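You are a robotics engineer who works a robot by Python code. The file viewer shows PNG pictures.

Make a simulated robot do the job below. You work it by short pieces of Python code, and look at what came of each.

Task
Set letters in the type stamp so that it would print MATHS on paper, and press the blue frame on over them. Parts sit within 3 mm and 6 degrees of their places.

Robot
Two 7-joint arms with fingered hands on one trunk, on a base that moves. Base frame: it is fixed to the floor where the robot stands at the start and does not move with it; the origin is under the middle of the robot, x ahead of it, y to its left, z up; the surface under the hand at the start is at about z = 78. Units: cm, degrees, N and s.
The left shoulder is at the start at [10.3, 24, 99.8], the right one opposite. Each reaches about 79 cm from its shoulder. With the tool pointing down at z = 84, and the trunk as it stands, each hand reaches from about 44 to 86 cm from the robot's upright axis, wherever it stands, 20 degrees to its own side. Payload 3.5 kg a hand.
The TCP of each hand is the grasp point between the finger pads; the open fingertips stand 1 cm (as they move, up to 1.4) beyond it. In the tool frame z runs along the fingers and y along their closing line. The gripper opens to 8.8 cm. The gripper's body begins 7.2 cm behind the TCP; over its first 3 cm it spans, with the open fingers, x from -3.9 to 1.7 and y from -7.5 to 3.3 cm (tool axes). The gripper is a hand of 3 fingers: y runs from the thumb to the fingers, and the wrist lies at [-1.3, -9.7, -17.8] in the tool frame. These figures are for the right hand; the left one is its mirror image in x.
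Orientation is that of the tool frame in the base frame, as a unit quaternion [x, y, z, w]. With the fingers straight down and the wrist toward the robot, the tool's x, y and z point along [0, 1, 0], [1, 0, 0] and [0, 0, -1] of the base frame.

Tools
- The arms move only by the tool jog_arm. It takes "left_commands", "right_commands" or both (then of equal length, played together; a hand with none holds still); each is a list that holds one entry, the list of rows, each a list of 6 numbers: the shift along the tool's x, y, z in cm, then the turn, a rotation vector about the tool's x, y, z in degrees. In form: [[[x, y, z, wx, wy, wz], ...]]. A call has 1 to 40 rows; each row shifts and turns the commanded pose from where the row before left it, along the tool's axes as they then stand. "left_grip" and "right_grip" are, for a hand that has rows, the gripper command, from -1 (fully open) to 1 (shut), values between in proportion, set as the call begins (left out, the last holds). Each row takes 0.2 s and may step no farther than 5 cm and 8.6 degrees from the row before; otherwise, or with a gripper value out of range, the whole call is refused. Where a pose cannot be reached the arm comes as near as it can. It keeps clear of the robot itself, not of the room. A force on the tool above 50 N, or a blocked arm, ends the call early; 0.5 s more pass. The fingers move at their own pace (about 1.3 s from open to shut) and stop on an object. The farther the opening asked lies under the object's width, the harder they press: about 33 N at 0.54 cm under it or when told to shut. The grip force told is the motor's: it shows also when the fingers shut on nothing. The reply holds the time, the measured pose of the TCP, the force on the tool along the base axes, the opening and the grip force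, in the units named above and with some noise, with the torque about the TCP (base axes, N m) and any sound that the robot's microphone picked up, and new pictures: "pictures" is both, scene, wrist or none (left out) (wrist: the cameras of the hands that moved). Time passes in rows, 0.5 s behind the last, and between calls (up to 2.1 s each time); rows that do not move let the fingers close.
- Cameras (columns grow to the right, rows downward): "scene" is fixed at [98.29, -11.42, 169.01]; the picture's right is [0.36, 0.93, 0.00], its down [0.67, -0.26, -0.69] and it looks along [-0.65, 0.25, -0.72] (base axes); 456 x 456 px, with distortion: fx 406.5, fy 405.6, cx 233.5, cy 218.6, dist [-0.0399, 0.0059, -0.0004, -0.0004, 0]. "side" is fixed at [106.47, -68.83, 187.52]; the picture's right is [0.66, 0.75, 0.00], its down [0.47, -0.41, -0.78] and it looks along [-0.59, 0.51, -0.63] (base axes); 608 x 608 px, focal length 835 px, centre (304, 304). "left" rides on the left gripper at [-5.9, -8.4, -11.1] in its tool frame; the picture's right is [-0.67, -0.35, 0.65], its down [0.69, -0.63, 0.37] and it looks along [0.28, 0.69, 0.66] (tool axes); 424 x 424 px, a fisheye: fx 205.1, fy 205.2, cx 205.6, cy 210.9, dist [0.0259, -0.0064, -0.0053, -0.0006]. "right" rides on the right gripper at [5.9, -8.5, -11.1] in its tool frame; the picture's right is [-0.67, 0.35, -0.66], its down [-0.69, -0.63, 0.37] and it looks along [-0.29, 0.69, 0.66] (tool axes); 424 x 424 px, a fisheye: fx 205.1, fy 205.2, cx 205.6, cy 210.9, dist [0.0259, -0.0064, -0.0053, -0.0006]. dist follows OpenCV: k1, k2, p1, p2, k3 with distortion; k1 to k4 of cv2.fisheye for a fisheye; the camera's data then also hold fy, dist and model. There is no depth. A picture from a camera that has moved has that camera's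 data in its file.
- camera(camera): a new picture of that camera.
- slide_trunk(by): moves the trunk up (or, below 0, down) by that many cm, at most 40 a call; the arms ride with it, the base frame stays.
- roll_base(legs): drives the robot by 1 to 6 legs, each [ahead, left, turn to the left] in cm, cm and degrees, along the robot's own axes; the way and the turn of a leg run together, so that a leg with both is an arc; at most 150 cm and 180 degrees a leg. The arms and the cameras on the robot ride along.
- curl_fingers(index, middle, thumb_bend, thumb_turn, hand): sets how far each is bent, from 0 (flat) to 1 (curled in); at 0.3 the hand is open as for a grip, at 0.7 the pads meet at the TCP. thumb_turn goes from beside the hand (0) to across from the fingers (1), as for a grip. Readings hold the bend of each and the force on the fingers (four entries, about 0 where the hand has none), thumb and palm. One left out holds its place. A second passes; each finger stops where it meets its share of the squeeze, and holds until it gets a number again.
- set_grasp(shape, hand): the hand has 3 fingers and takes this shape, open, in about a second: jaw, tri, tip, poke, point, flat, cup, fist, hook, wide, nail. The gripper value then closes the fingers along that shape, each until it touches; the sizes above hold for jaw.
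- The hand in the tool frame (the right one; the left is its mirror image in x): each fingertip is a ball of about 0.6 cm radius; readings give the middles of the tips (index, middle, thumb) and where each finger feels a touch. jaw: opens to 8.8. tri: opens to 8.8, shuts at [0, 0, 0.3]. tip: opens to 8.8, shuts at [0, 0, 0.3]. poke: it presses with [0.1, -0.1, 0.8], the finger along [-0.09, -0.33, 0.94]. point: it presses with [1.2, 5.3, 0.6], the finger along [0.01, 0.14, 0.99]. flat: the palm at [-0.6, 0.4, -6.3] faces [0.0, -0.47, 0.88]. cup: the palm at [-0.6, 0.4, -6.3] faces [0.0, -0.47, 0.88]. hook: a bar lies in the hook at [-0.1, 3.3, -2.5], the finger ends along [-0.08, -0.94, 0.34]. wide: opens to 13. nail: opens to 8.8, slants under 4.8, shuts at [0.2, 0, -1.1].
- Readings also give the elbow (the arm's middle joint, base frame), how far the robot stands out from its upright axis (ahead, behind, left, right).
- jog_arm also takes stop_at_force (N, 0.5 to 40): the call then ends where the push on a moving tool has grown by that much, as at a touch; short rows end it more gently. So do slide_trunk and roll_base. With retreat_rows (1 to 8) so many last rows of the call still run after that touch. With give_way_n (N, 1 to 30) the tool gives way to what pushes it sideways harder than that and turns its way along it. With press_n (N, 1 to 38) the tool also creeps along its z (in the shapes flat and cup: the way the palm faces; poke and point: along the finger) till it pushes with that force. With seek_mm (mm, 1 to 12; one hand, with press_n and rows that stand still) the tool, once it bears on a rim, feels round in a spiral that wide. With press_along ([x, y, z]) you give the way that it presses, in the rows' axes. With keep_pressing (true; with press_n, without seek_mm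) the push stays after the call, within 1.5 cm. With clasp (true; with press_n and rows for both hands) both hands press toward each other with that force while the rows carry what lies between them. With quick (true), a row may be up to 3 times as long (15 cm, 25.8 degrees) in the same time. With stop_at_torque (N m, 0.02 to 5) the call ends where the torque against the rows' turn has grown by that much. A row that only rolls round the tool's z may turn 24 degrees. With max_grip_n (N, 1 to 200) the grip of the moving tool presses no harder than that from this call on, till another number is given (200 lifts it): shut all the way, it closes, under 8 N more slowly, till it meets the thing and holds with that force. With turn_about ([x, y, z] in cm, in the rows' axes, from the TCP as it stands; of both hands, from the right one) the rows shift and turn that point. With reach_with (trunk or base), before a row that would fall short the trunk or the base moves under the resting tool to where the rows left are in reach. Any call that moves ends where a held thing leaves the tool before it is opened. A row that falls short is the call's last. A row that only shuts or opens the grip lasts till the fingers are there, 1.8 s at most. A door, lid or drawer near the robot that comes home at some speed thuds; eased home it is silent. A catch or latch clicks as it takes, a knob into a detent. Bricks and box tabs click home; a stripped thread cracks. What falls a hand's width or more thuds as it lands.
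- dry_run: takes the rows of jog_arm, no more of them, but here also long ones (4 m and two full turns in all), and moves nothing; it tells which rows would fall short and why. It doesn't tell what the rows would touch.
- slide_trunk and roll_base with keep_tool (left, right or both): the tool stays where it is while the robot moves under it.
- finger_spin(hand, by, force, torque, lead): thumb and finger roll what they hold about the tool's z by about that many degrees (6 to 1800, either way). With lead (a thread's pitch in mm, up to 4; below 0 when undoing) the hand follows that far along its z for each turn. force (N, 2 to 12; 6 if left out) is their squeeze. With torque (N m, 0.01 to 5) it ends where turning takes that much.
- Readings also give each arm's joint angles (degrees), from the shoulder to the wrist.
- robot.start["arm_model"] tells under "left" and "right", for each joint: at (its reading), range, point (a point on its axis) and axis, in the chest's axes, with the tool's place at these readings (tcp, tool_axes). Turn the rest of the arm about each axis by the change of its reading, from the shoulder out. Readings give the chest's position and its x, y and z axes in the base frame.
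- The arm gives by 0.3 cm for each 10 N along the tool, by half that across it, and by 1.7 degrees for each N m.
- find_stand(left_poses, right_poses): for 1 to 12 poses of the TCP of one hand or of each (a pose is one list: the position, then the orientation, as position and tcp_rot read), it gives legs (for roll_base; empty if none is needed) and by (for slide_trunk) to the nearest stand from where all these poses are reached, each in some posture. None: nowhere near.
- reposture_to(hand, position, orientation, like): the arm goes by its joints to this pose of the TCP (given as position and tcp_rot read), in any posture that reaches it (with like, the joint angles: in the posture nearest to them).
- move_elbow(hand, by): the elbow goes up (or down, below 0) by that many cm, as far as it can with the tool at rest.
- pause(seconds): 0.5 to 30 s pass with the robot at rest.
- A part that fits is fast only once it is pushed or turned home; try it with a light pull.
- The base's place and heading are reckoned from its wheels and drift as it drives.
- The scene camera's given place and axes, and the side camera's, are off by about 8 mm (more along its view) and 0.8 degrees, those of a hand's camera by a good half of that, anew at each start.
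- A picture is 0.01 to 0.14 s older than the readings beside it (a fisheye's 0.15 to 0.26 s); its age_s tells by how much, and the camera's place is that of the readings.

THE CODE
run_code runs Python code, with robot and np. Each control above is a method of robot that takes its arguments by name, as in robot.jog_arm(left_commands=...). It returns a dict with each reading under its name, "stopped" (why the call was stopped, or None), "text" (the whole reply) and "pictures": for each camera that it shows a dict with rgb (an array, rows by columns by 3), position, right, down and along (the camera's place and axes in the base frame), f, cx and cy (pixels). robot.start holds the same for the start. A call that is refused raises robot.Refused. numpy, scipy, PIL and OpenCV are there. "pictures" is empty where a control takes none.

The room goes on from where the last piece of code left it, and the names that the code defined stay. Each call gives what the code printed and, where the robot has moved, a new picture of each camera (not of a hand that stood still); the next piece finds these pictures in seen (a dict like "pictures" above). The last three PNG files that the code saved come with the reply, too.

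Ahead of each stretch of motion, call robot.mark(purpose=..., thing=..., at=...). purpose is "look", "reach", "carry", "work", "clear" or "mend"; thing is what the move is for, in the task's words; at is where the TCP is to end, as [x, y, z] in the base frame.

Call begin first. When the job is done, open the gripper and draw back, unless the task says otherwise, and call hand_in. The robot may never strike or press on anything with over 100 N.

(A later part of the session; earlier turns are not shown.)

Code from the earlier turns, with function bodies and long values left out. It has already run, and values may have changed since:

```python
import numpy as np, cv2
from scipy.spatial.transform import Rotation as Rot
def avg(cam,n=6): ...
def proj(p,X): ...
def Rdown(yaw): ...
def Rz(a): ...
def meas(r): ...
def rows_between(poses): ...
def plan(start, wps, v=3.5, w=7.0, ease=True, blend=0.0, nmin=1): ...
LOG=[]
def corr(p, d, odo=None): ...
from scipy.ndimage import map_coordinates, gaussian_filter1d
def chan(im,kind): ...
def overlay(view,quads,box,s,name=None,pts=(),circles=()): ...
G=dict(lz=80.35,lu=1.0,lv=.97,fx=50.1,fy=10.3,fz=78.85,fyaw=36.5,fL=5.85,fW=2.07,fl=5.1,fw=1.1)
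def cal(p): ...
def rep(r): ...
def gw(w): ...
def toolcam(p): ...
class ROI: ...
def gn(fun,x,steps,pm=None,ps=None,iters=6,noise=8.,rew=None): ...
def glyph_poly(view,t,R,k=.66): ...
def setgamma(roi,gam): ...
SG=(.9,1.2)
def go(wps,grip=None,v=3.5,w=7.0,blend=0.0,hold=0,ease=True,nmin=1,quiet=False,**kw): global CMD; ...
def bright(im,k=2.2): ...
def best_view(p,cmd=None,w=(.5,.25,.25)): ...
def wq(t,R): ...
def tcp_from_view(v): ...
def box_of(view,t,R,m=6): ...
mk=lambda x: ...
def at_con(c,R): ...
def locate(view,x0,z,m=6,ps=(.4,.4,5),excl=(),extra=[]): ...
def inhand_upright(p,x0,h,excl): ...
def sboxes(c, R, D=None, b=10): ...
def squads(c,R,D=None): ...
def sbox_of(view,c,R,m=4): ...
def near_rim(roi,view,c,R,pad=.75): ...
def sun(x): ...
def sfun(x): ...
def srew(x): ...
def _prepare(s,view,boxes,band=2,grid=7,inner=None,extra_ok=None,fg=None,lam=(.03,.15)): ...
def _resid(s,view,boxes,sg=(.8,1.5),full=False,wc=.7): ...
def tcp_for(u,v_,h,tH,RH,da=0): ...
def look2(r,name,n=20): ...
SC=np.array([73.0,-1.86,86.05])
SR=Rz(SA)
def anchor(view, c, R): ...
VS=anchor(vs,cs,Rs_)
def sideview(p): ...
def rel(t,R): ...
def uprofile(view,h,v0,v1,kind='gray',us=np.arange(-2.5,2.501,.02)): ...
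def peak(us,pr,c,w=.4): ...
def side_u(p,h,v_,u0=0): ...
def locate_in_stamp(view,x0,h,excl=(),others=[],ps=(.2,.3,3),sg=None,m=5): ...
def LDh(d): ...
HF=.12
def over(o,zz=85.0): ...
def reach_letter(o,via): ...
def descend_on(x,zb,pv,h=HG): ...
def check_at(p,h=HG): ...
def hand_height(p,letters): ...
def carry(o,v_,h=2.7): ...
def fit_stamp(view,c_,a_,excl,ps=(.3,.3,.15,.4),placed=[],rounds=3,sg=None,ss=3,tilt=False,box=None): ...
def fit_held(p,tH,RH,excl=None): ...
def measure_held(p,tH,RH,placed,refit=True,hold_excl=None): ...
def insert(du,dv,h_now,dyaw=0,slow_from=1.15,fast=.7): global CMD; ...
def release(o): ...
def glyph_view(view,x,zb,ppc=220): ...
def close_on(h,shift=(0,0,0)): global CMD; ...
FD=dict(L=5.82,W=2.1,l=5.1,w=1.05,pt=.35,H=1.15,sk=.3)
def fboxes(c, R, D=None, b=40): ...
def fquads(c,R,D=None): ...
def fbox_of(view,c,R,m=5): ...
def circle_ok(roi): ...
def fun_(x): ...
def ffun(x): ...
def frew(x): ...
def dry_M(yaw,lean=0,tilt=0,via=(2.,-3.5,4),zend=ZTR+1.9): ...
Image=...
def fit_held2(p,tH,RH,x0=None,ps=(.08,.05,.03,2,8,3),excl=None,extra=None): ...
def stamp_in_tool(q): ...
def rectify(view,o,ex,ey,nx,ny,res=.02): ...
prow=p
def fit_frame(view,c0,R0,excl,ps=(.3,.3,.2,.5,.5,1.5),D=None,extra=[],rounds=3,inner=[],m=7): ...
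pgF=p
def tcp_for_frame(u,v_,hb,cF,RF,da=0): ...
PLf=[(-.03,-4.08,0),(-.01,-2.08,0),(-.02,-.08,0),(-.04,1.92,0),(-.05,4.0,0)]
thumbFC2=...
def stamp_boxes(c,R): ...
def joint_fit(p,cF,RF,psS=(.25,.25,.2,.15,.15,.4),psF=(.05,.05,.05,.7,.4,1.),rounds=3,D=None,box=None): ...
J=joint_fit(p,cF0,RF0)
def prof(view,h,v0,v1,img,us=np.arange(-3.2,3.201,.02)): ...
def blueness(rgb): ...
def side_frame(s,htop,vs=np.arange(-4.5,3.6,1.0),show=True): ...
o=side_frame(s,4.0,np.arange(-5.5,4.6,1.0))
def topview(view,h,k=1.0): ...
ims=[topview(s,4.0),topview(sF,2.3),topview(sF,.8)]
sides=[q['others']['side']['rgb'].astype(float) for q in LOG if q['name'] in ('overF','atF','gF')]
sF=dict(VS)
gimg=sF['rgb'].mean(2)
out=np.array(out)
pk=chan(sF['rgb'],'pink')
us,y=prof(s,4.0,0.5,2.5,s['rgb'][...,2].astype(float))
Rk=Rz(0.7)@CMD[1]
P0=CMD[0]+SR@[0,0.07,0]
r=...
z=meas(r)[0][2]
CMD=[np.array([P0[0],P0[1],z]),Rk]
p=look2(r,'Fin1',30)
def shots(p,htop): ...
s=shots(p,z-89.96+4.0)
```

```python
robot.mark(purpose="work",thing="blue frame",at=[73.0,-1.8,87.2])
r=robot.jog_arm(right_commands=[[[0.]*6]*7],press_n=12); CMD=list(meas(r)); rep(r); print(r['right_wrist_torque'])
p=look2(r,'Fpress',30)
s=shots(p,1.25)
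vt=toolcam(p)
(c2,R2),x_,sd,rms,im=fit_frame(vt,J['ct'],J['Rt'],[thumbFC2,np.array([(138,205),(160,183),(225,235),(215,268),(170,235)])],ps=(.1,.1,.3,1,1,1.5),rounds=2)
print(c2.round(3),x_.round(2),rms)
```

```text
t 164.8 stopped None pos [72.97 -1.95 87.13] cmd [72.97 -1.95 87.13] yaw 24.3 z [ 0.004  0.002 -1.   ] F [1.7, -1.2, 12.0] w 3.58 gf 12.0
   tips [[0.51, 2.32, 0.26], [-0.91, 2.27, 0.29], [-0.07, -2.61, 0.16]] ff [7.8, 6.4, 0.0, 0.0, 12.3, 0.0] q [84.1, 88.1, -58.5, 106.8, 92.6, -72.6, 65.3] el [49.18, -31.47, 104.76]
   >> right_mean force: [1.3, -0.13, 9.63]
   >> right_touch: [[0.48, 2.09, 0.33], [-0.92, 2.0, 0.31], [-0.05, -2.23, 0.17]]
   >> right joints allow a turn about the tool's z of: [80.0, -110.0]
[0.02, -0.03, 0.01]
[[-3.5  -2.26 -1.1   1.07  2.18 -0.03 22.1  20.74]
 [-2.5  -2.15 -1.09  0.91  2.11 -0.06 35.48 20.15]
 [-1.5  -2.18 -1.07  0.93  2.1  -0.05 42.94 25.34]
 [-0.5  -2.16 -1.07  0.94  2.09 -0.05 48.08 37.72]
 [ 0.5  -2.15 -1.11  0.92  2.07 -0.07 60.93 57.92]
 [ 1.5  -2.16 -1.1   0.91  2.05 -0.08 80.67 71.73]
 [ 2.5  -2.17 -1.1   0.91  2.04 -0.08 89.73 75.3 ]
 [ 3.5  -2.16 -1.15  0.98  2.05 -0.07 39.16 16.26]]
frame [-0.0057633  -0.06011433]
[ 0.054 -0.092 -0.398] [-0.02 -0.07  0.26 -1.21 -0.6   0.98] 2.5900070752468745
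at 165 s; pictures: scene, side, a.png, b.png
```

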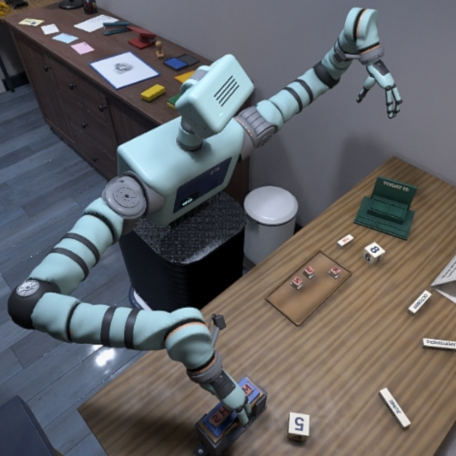

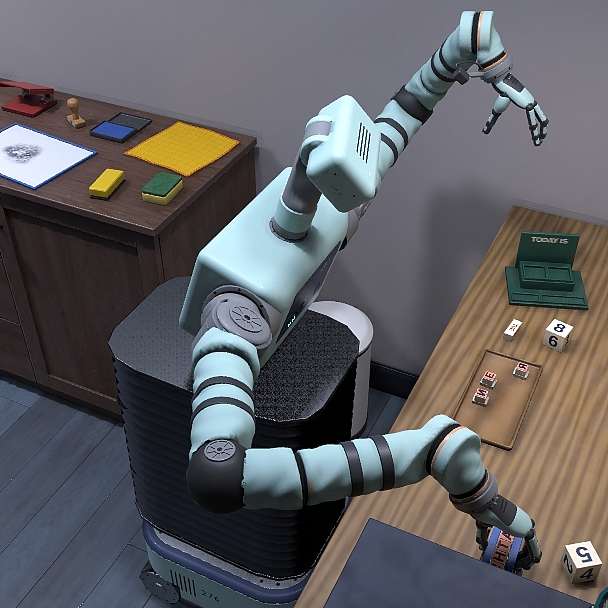

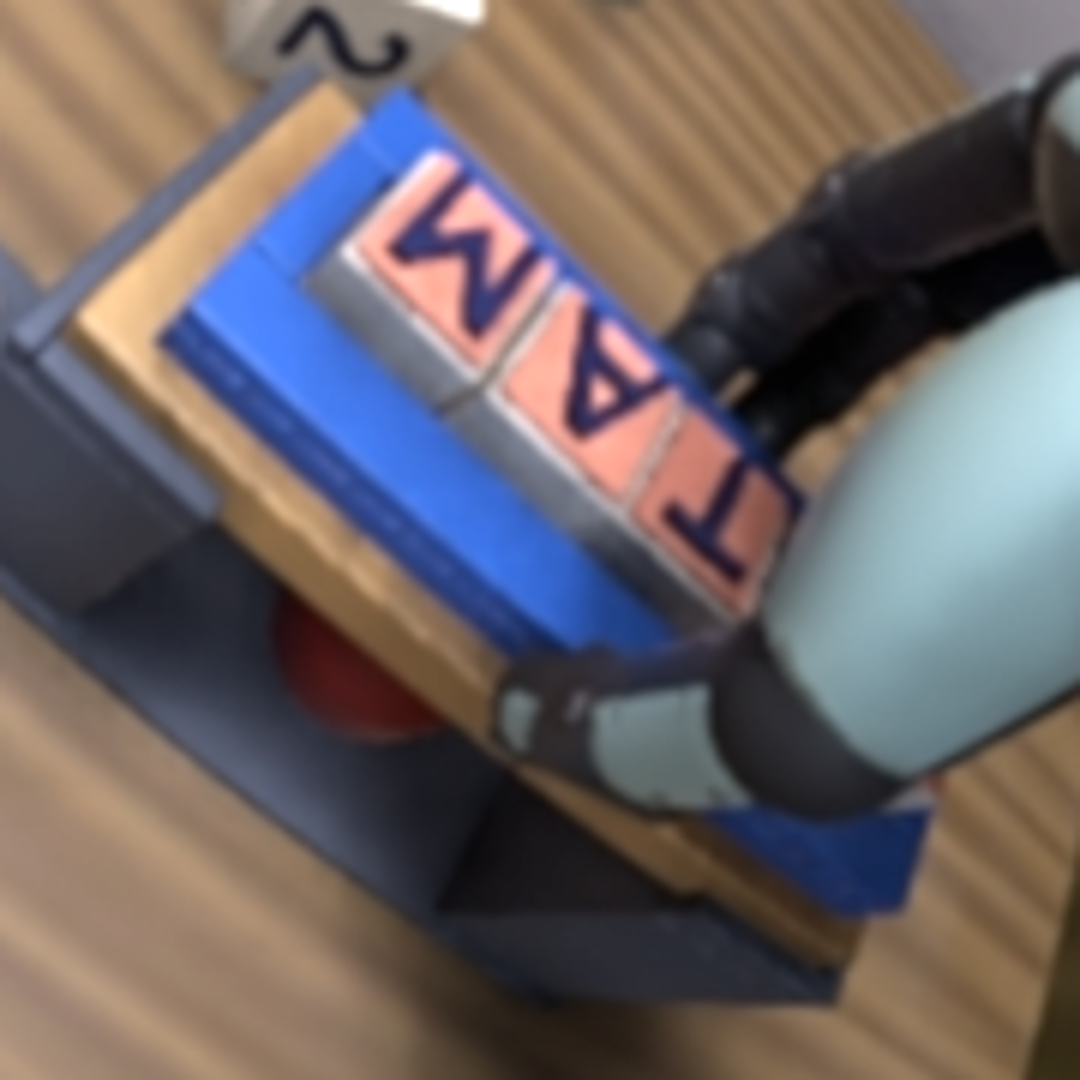

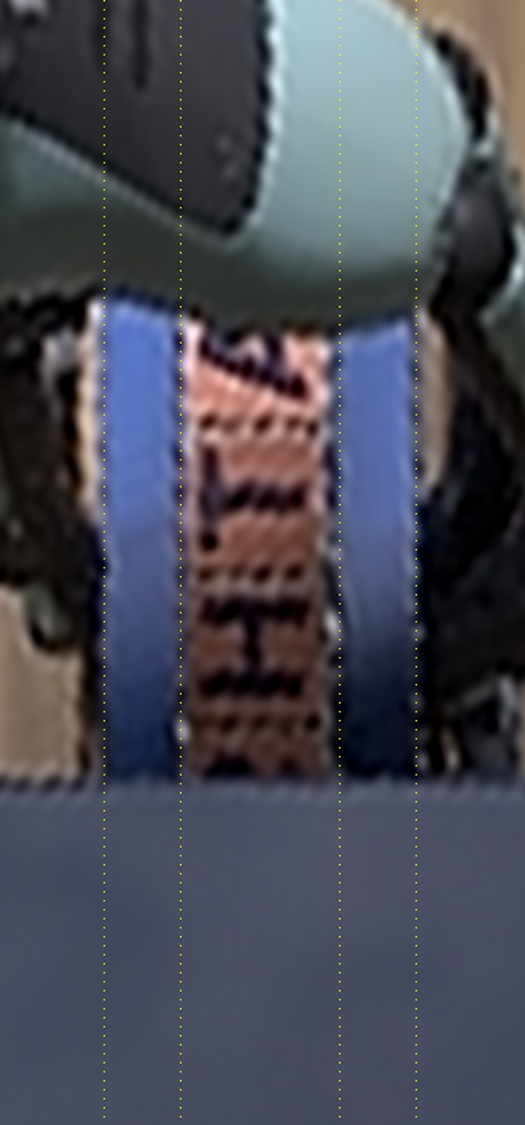

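```python
r=robot.pause(seconds=0.5); rep(r)
p=look2(r,'Frest',30)
v=cal(best_view(p)); P_,RT=tcp_from_view(v)
# one rigid fit of stamp + frame, with the frame's lift and pitch free
def asm(x):
    cs=SC+SR@x[:3]; Rs=SR@Rot.from_rotvec(np.radians(x[3:6])).as_matrix()
    return cs,Rs,cs+Rs@[0,0,FD['H']+x[6]],Rs@Rot.from_rotvec(np.radians([x[7],0,0])).as_matrix()
def bxa(x):
    cs,Rs,cf,Rf=asm(x); return [b for b in stamp_boxes(cs,Rs) if not 11<=b[0]<=14]+fboxes(cf,Rf)
x=np.array([-.02,.11,.15,0,0,.2,0,0.]); roi=ROI(v,(92,165,255,332),excl=[thumbFC2],ss=3); setgamma(roi,2.2)
for k in range(2):
    cs,Rs,cf,Rf=asm(x); gl=[glyph_poly(v,cs+Rs@[u,v_,HF],Rs@Rdown(da),.8) for u,v_,da in PLf]
    roi.prepare(v,bxa(x),inner=gl,grid=9,fg=14,lam=(.01,.01 if k else .1),band=2 if k else 3); s_=SG if k else (1.3,1.6)
    x,sd=gn(lambda x:roi.resid(v,bxa(x),s_),x,[.03,.03,.05,.3,.3,.3,.05,.3],[0,.1,.1,0,0,0,0,0],[.25,.25,.2,.3,.3,.5,.3,2],4,rew=(lambda x:roi.reweight(v,bxa(x),s_)) if k else None)
print(x.round(2),np.round(sd,2),roi.reweight(v,bxa(x),SG)); cs,Rs,cf,Rf=asm(x)
overlay(v,squads(cs,Rs)[2:]+fquads(cf,Rf),(92,165,255,332),7,'a.png')
```

```text
t 165.3 stopped None pos [72.97 -1.96 87.13] cmd [72.97 -1.95 87.13] yaw 24.3 z [ 0.004  0.002 -1.   ] F [1.6, 0.5, 12.4] w 3.61 gf 11.9
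   tips [[0.51, 2.32, 0.26], [-0.91, 2.27, 0.29], [-0.07, -2.61, 0.16]] ff [7.8, 6.3, 0.0, 0.0, 12.4, 0.0] q [84.1, 88.1, -58.5, 106.8, 92.6, -72.6, 65.3] el [49.18, -31.47, 104.76]
   >> right_mean force: [2.18, -0.5, 12.15]
   >> right_touch: [[0.55, 2.08, 0.31], [-0.99, 1.95, 0.32], [-0.04, -2.19, 0.19]]
[-0.08  0.02  0.13 -0.15 -0.4   0.55  0.15 -0.26] [0.01 0.   0.01 0.07 0.08 0.05 0.01 0.11] 3.6604929716660055
at 165 s; pictures: scene, side, a.png
```

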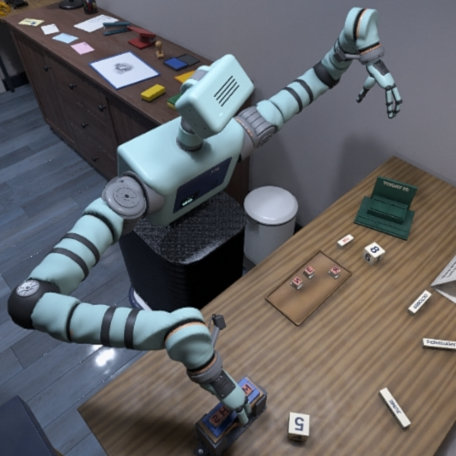

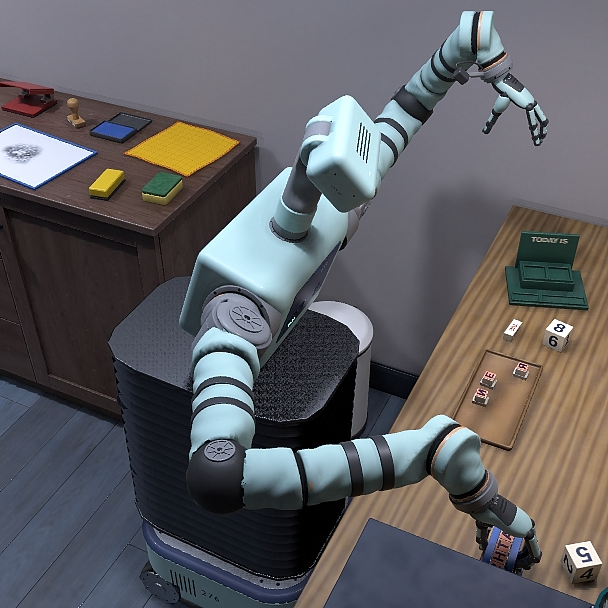

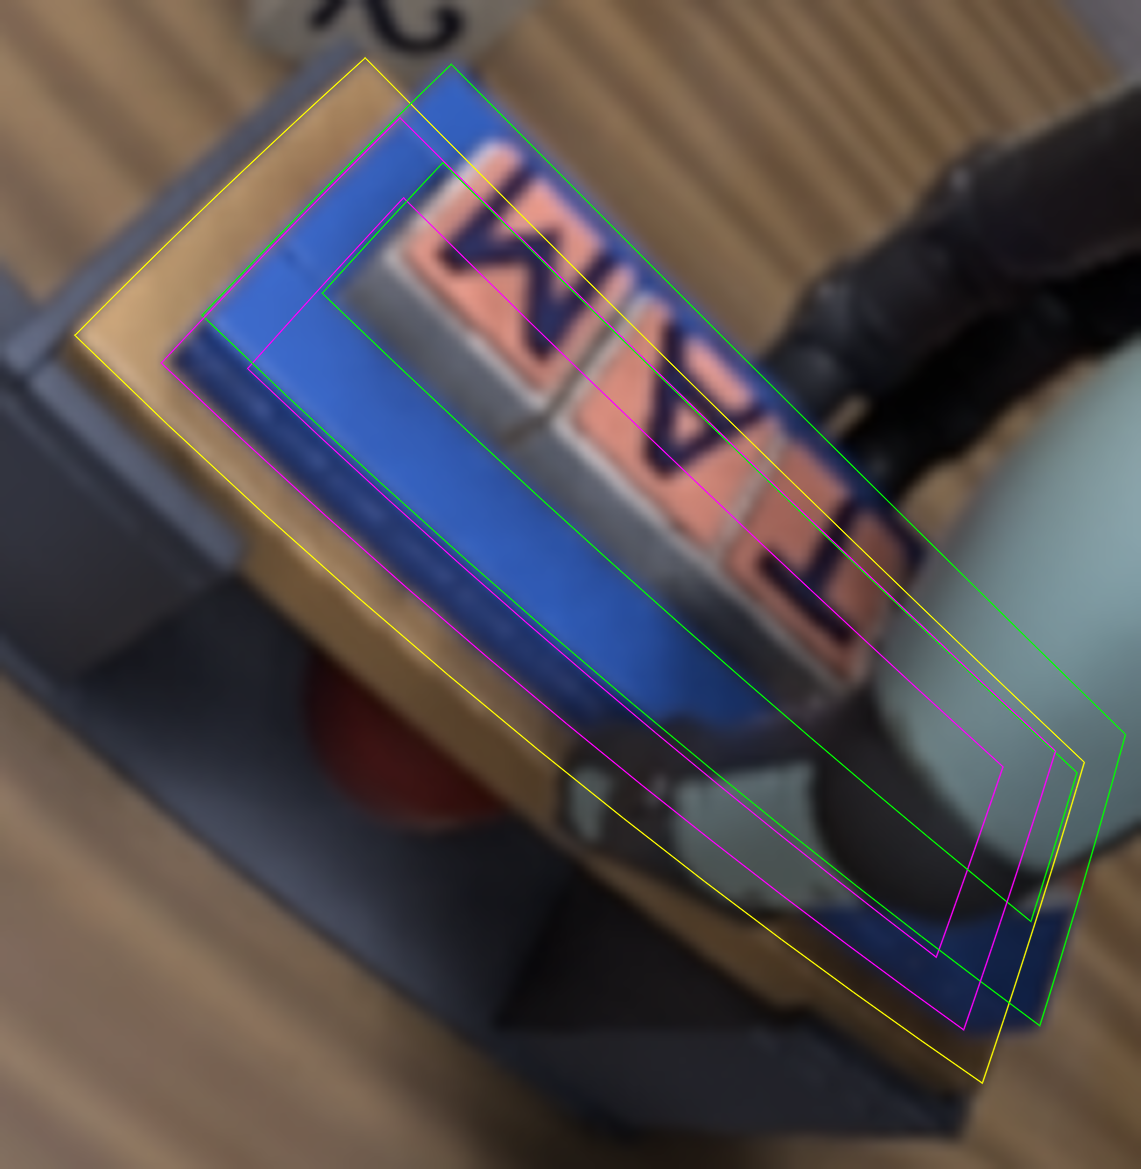

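```python
robot.mark(purpose="work",thing="blue frame",at=[73.0,-1.9,87.4])
r=robot.jog_arm(right_commands=[[[0,0,-.17,0,0,0]]*2+[[0,0,-.1,0,0,0]]*3+[[0.]*6]*3],stop_at_force=15.5); CMD=list(meas(r)); rep(r)
p=look2(r,'Fpull',30)
A=[np.clip(bright(q['rgb'],1.3),0,255).astype(np.uint8)[160:340,90:270] for q in LOG[-2:]]
Image.fromarray(np.hstack(A)).resize((360*5,180*5),Image.BICUBIC).save('a.png')
```

```text
t 167.2 stopped None pos [73.06 -1.83 87.25] cmd [73.06 -1.83 87.25] yaw 24.3 z [ 0.001  0.002 -1.   ] F [1.3, -0.7, 2.6] w 3.61 gf 12.2
   tips [[0.51, 2.32, 0.26], [-0.91, 2.27, 0.29], [-0.07, -2.61, 0.16]] ff [7.5, 5.1, 0.1, 0.0, 11.4, 0.1] q [84.3, 88.3, -58.4, 107.2, 92.9, -73.0, 65.6] el [48.66, -31.47, 104.99]
   >> right_mean force: [1.37, -0.41, 1.57]
   >> right_touch: [[0.5, 1.96, 0.31], [-0.89, 1.99, 0.27], [0.06, -2.19, 0.17]]
   >> right joints allow a turn about the tool's z of: [80.0, -100.0]
at 167 s; pictures: scene, side, a.png
```

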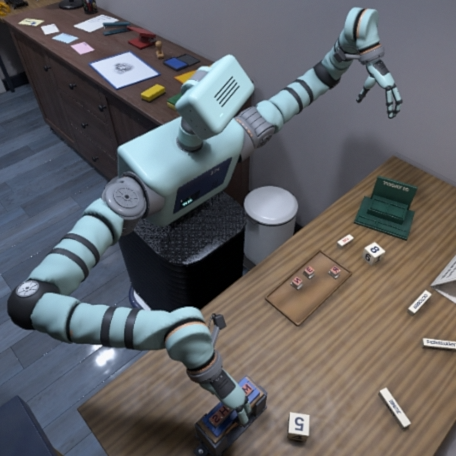

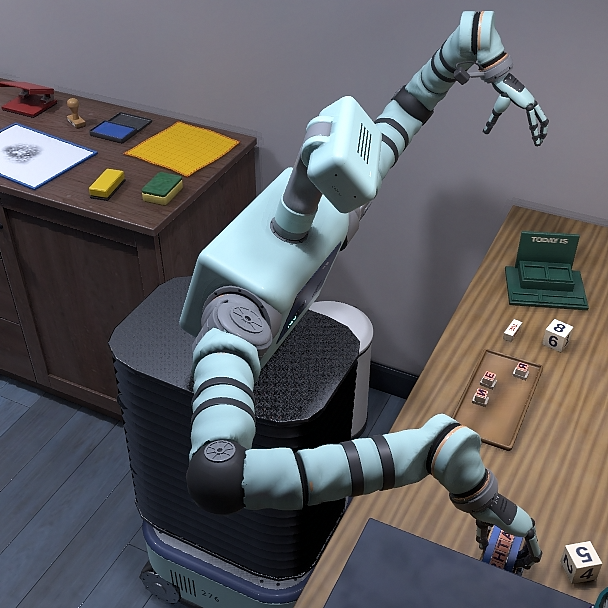

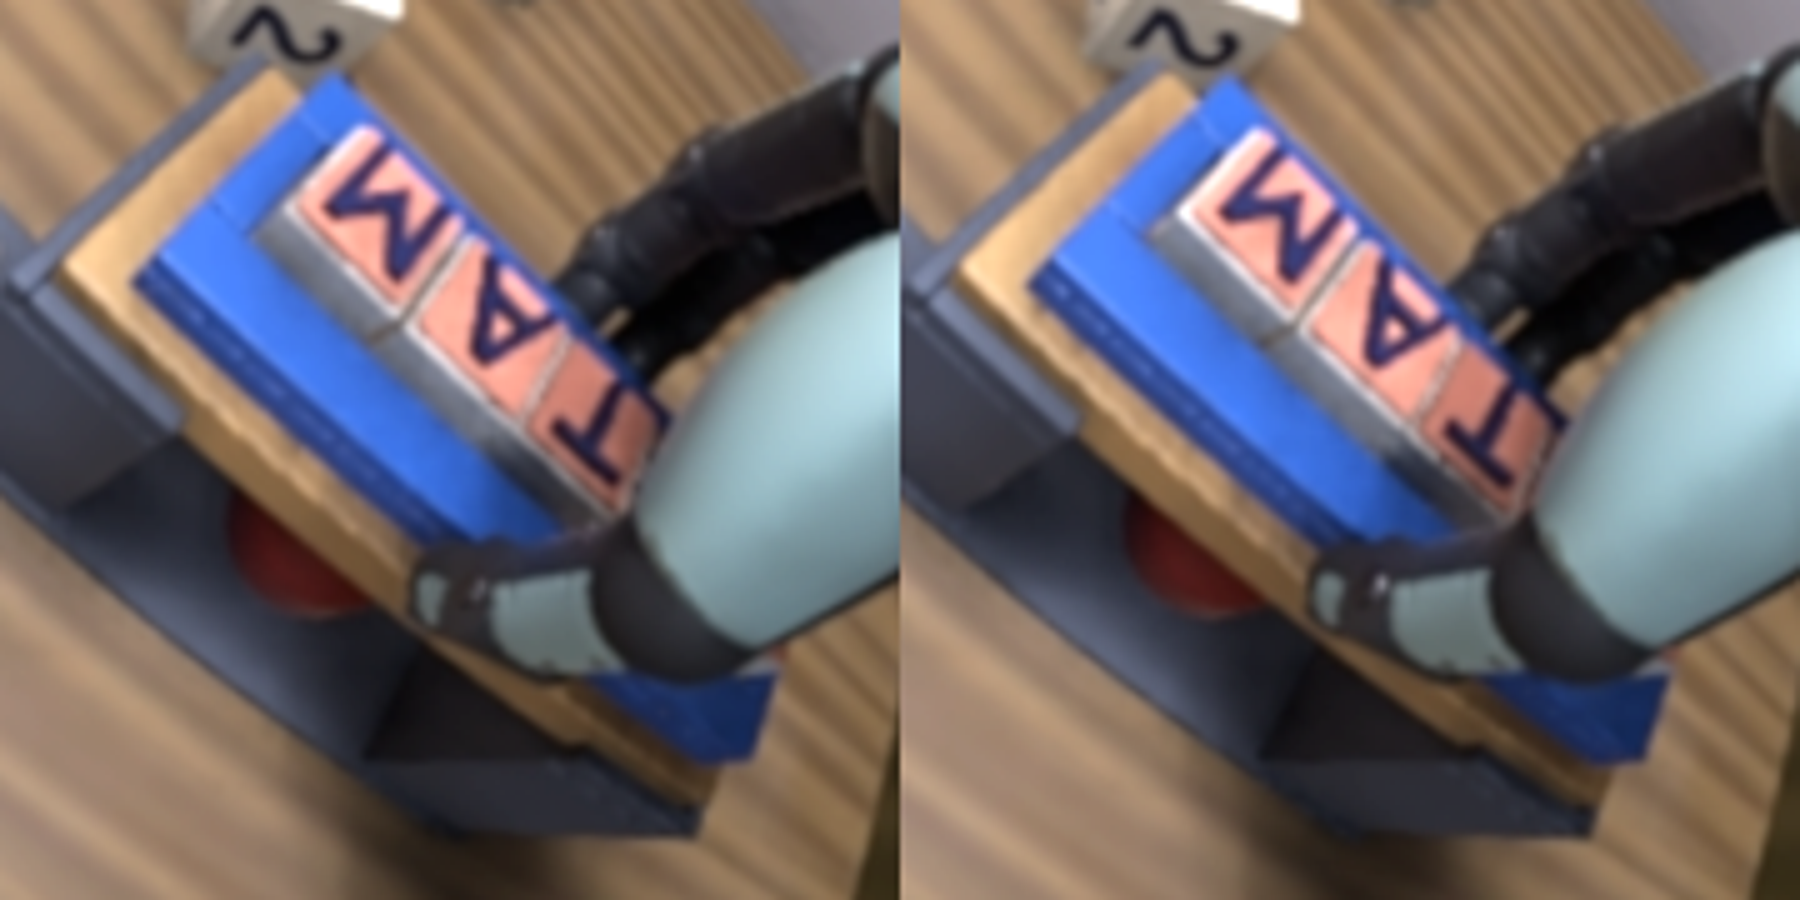

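```python
r=robot.jog_arm(right_commands=[[[0,0,-.1,0,0,0]]*3+[[0.]*6]*3],stop_at_force=5); CMD=list(meas(r)); rep(r)
p=look2(r,'Fpull2',30)
A=[np.clip(bright(q['rgb'],1.3),0,255).astype(np.uint8)[160:340,90:270] for q in LOG[-2:]]
Image.fromarray(np.hstack(A)).resize((360*5,180*5),Image.BICUBIC).save('a.png')
```

```text
t 168.6 stopped None pos [72.96 -1.96 87.5 ] cmd [72.96 -1.96 87.5 ] yaw 24.5 z [ 0.001  0.002 -1.   ] F [0.5, 0.0, -2.8] w 3.57 gf 12.0
   tips [[0.51, 2.32, 0.26], [-0.91, 2.27, 0.29], [0.11, -2.57, 0.25]] ff [7.3, 5.0, 0.0, 0.0, 11.6, 0.1] q [84.5, 88.5, -58.2, 107.2, 93.2, -73.2, 65.3] el [48.62, -31.67, 104.86]
   >> right_mean force: [0.67, -0.07, -2.38]
   >> right_touch: [[0.5, 2.1, 0.33], [-0.89, 2.01, 0.27], [0.07, -2.16, 0.32]]
   >> right joints allow a turn about the tool's z of: [80.0, -100.0]
at 169 s; pictures: scene, side, a.png
```

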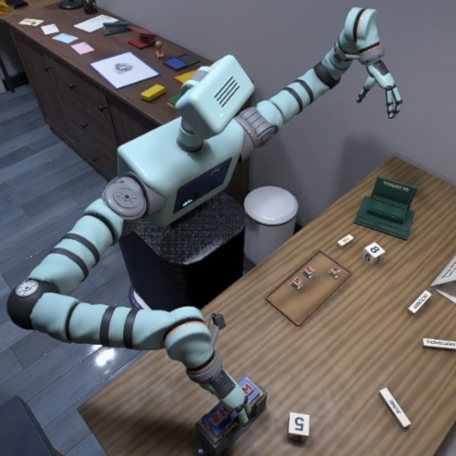

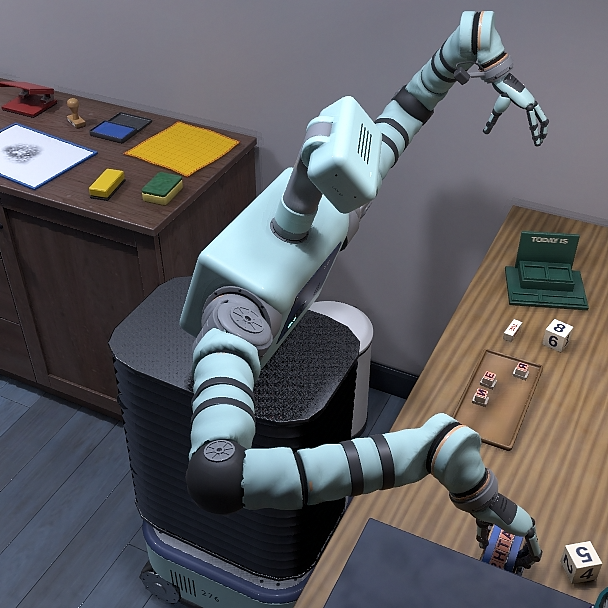

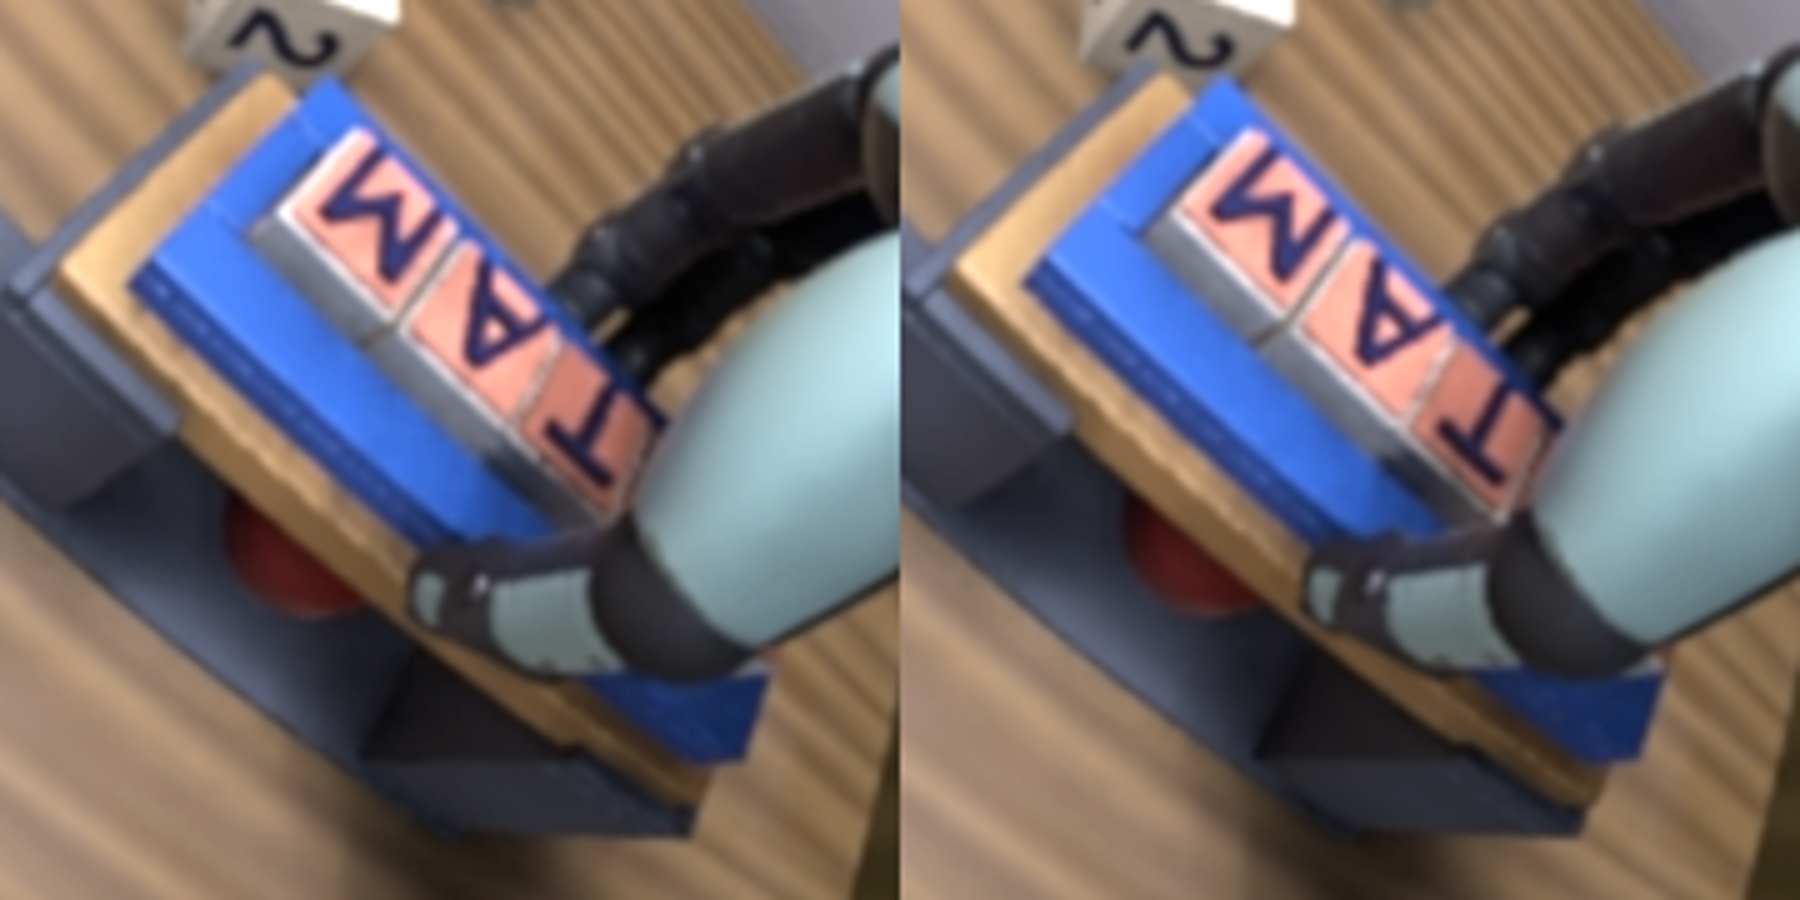

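```python
Pend=np.array([63.,-6.,101.])
robot.mark(purpose="clear",thing="blue frame",at=Pend.tolist())
Rk=CMD[1].copy()
r=robot.jog_arm(right_commands=[[[0,0,.12,0,0,0],[0,0,.1,0,0,0]]]); rep(r)
r=robot.jog_arm(right_commands=[[[0.]*6]],right_grip=gw(6.0)); CMD=list(meas(r))
wps=[(CMD[0]+[0,0,5.5],CMD[1]),(Pend,CMD[1])]
print(robot.dry_run(right_commands=[rows_between(plan(CMD,wps,2.6,7,blend=1))])['text'][:100])
r=go(wps,grip=-1,v=2.6,blend=1,hold=1)
p=look2(r,'end',30)
sc=avg('scene',30); sd_=avg('side',30)
Image.fromarray(np.clip(sc['rgb'],0,255).astype(np.uint8)[365:456,185:280]).resize((950,910),Image.BICUBIC).save('a.png')
Image.fromarray(np.clip(sd_['rgb'],0,255).astype(np.uint8)[495:590,465:550]).resize((850,950),Image.BICUBIC).save('b.png')
v=cal(best_view(p)); uv=proj(v,[SC])[0]; print(uv)
x0,y0=int(uv[0]-60),int(uv[1]-60)
Image.fromarray(np.clip(bright(p['rgb'],1.2),0,255).astype(np.uint8)[max(y0,0):y0+120,max(x0,0):x0+120]).resize((960,960),Image.BICUBIC).save('c.png')
```

```text
t 169.2 stopped None pos [72.91 -1.95 87.35] cmd [72.96 -1.96 87.5 ] yaw 24.5 z [ 0.001  0.002 -1.   ] F [1.1, 0.1, -1.0] w 3.53 gf 12.0
   tips [[0.51, 2.32, 0.26], [-0.94, 2.39, 0.26], [0.11, -2.57, 0.25]] ff [7.4, 5.2, 0.0, 0.0, 11.6, 0.0] q [84.3, 88.5, -58.3, 107.2, 93.0, -73.0, 65.4] el [48.88, -31.48, 105.09]
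   >> right_touch: [[0.49, 2.09, 0.38], [-0.93, 2.01, 0.23], [0.02, -2.28, 0.35]]
   >> right joints allow a turn about the tool's z of: [80.0, -100.0]
every row is in reach
right fingertips at the last pose, as now bent (base frame): [[66.2, -4.0, 100
t 172.6 stopped None pos [ 63.12  -5.92 101.17] cmd [ 63.  -6. 101.] yaw 24.3 z [ 0.003  0.001 -1.   ] F [-0.5, -1.1, -0.7] w 8.24 gf 0.0
   tips [[0.52, 4.64, 0.29], [-0.91, 5.0, 0.41], [0.02, -5.04, 0.0]] ff [0.1, 0.0, 0.0, 0.1, 0.0, 0.0] q [97.8, 105.6, -49.7, 120.8, 120.3, -92.0, 71.5] el [42.3, -36.05, 110.71]
   >> right joints allow a turn about the tool's z of: [60.0, -70.0]
[165.09316048 221.50867988]
at 173 s; pictures: scene, right, side, a.png, b.png, c.png
```

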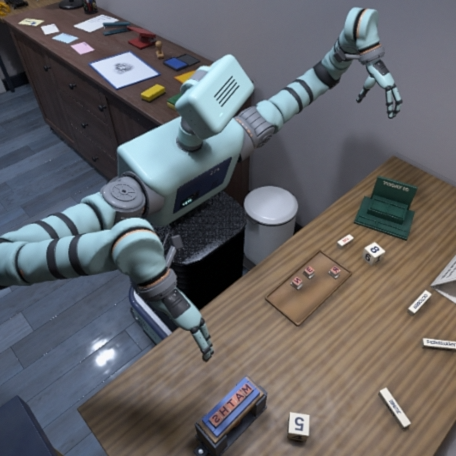

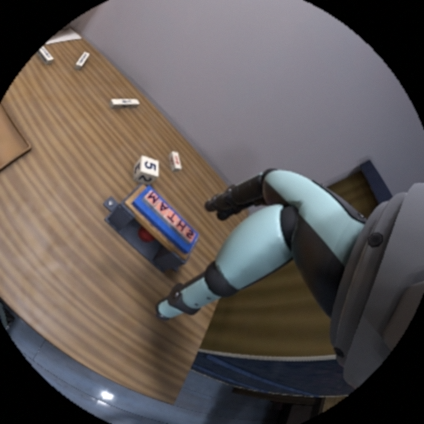

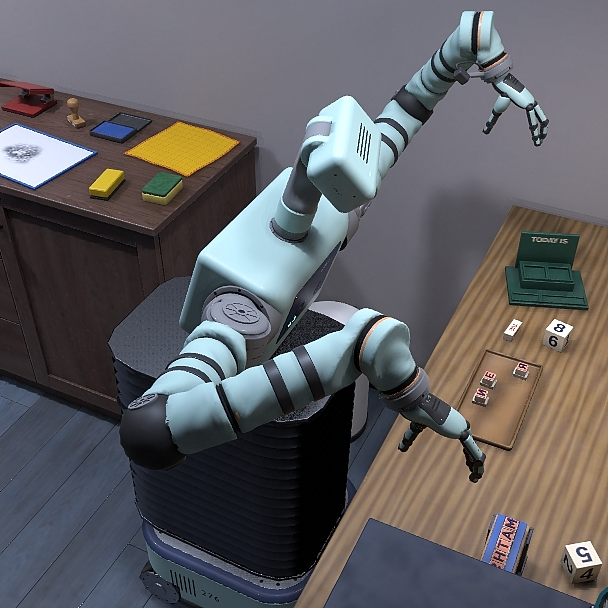

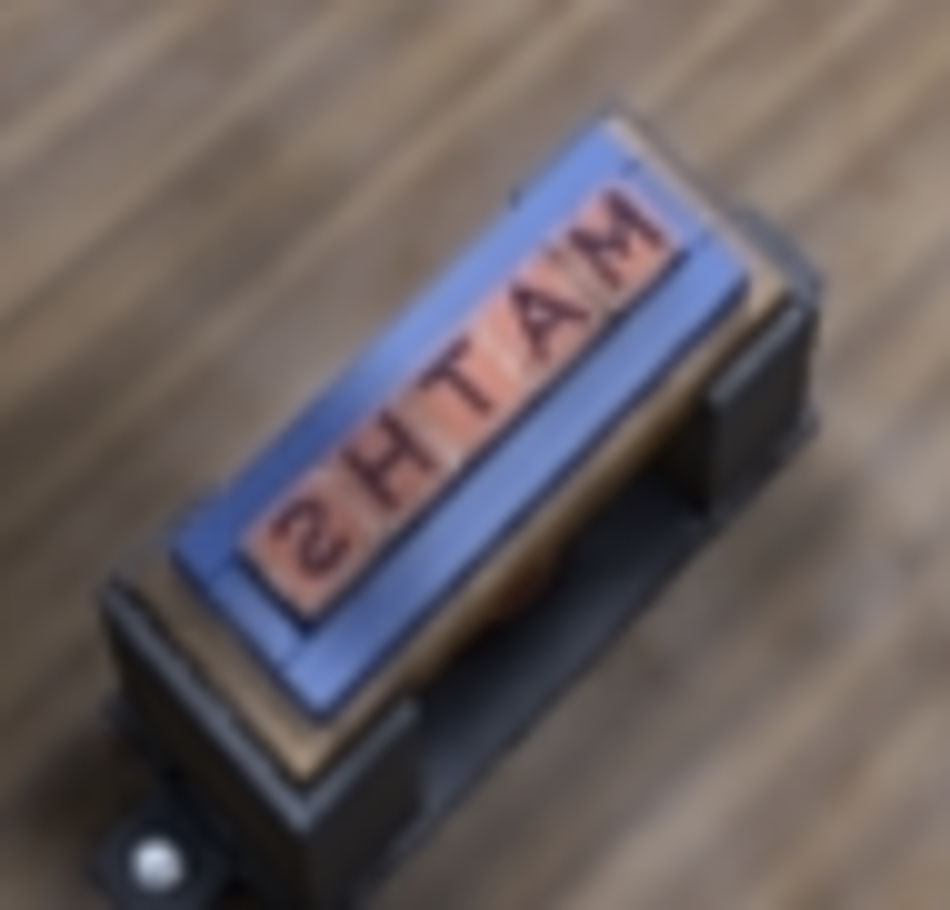

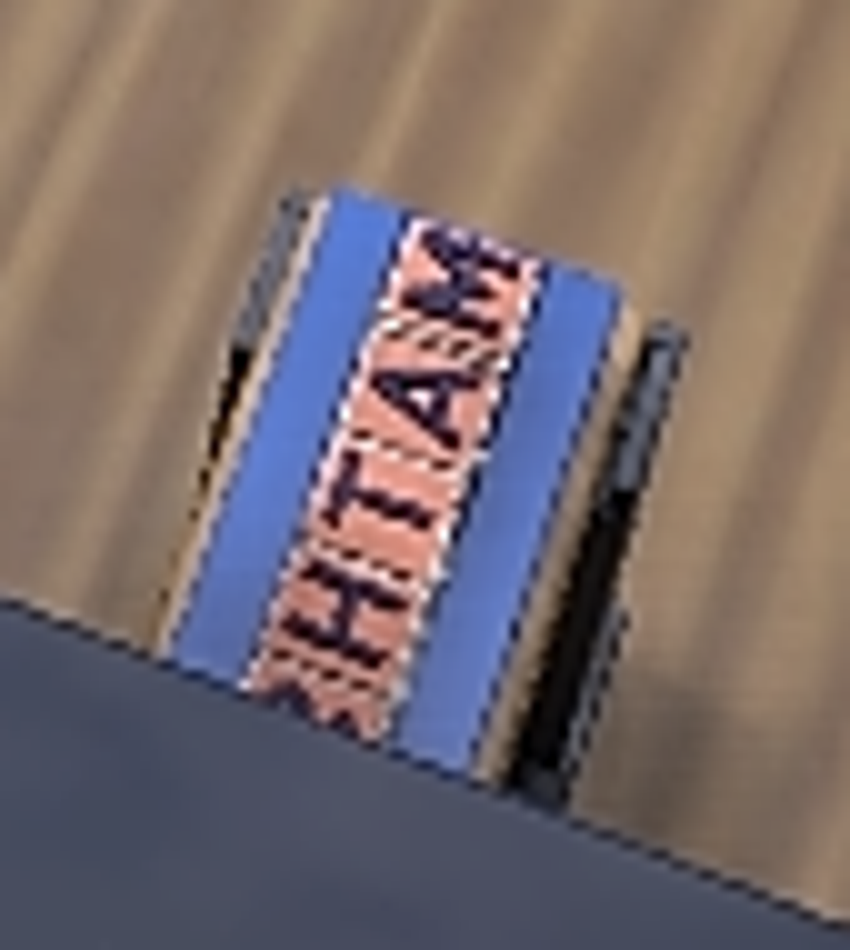

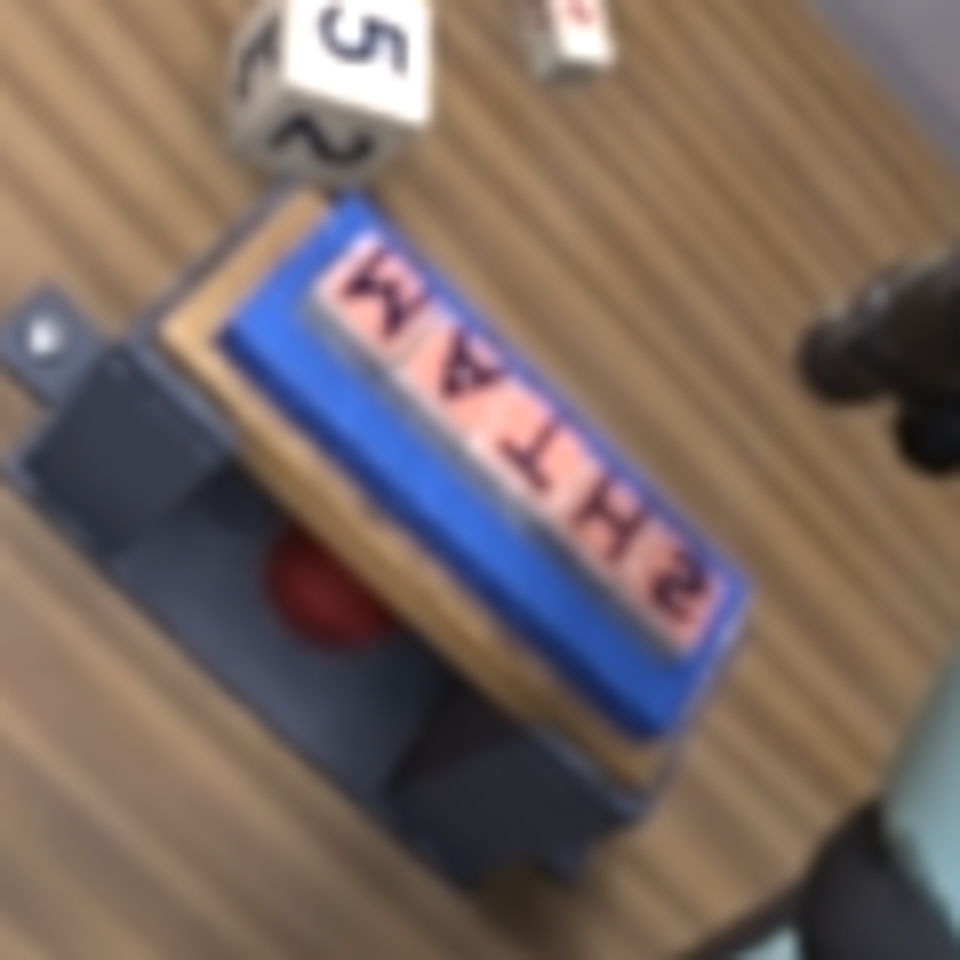

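```python
vv=cal(best_view(p))
# as printed: reading direction runs along -v, letter tops toward -u
a=rectify(vv,SC+SR@[-3,7,2.37],-SR[:,1],SR[:,0],700,300)
sv=corr(sc,np.array([G[f'scene{j}'] for j in range(6)]))
b=rectify(sv,SC+SR@[-3,7,2.37],-SR[:,1],SR[:,0],700,300)
Image.fromarray(np.clip(np.vstack([a*1.2,b*1.2]),0,255).astype(np.uint8)).resize((1050,900),Image.BICUBIC).save('a.png')
```

```text
at 173 s; pictures: a.png
```

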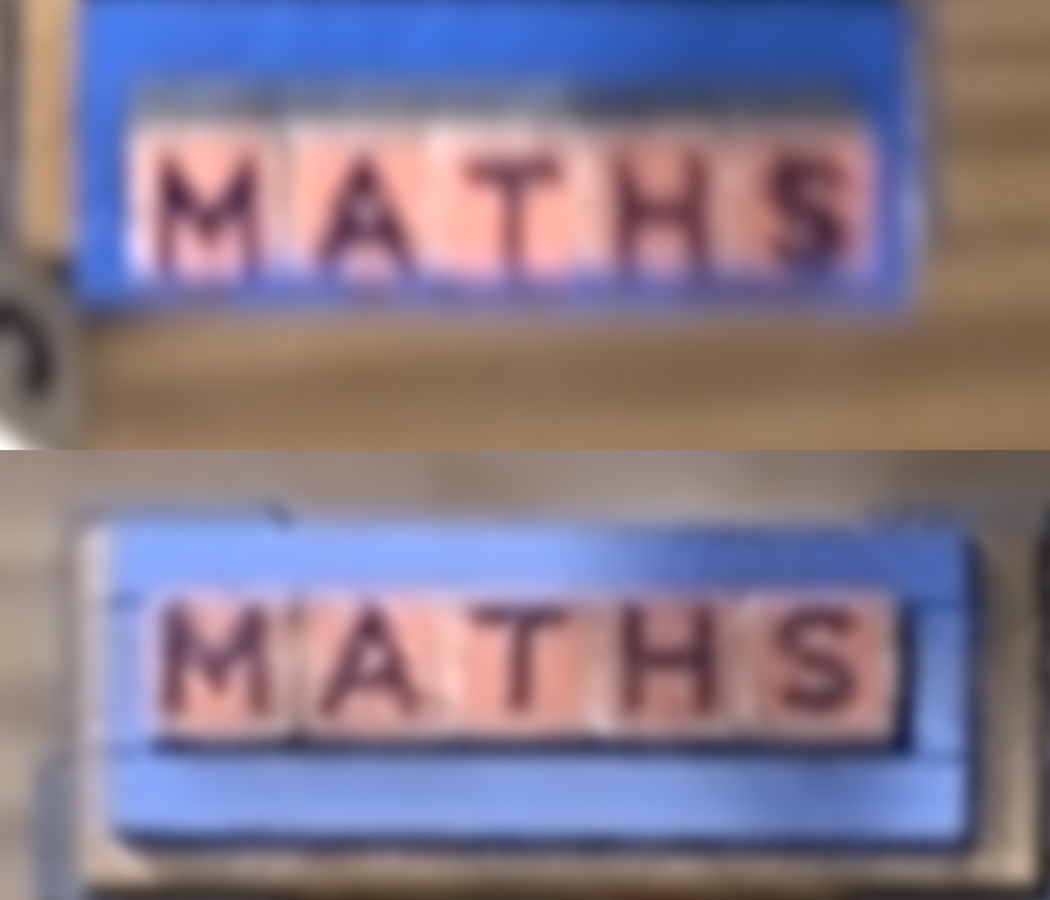

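Request:
hand_in()

```text
Handed in.
```

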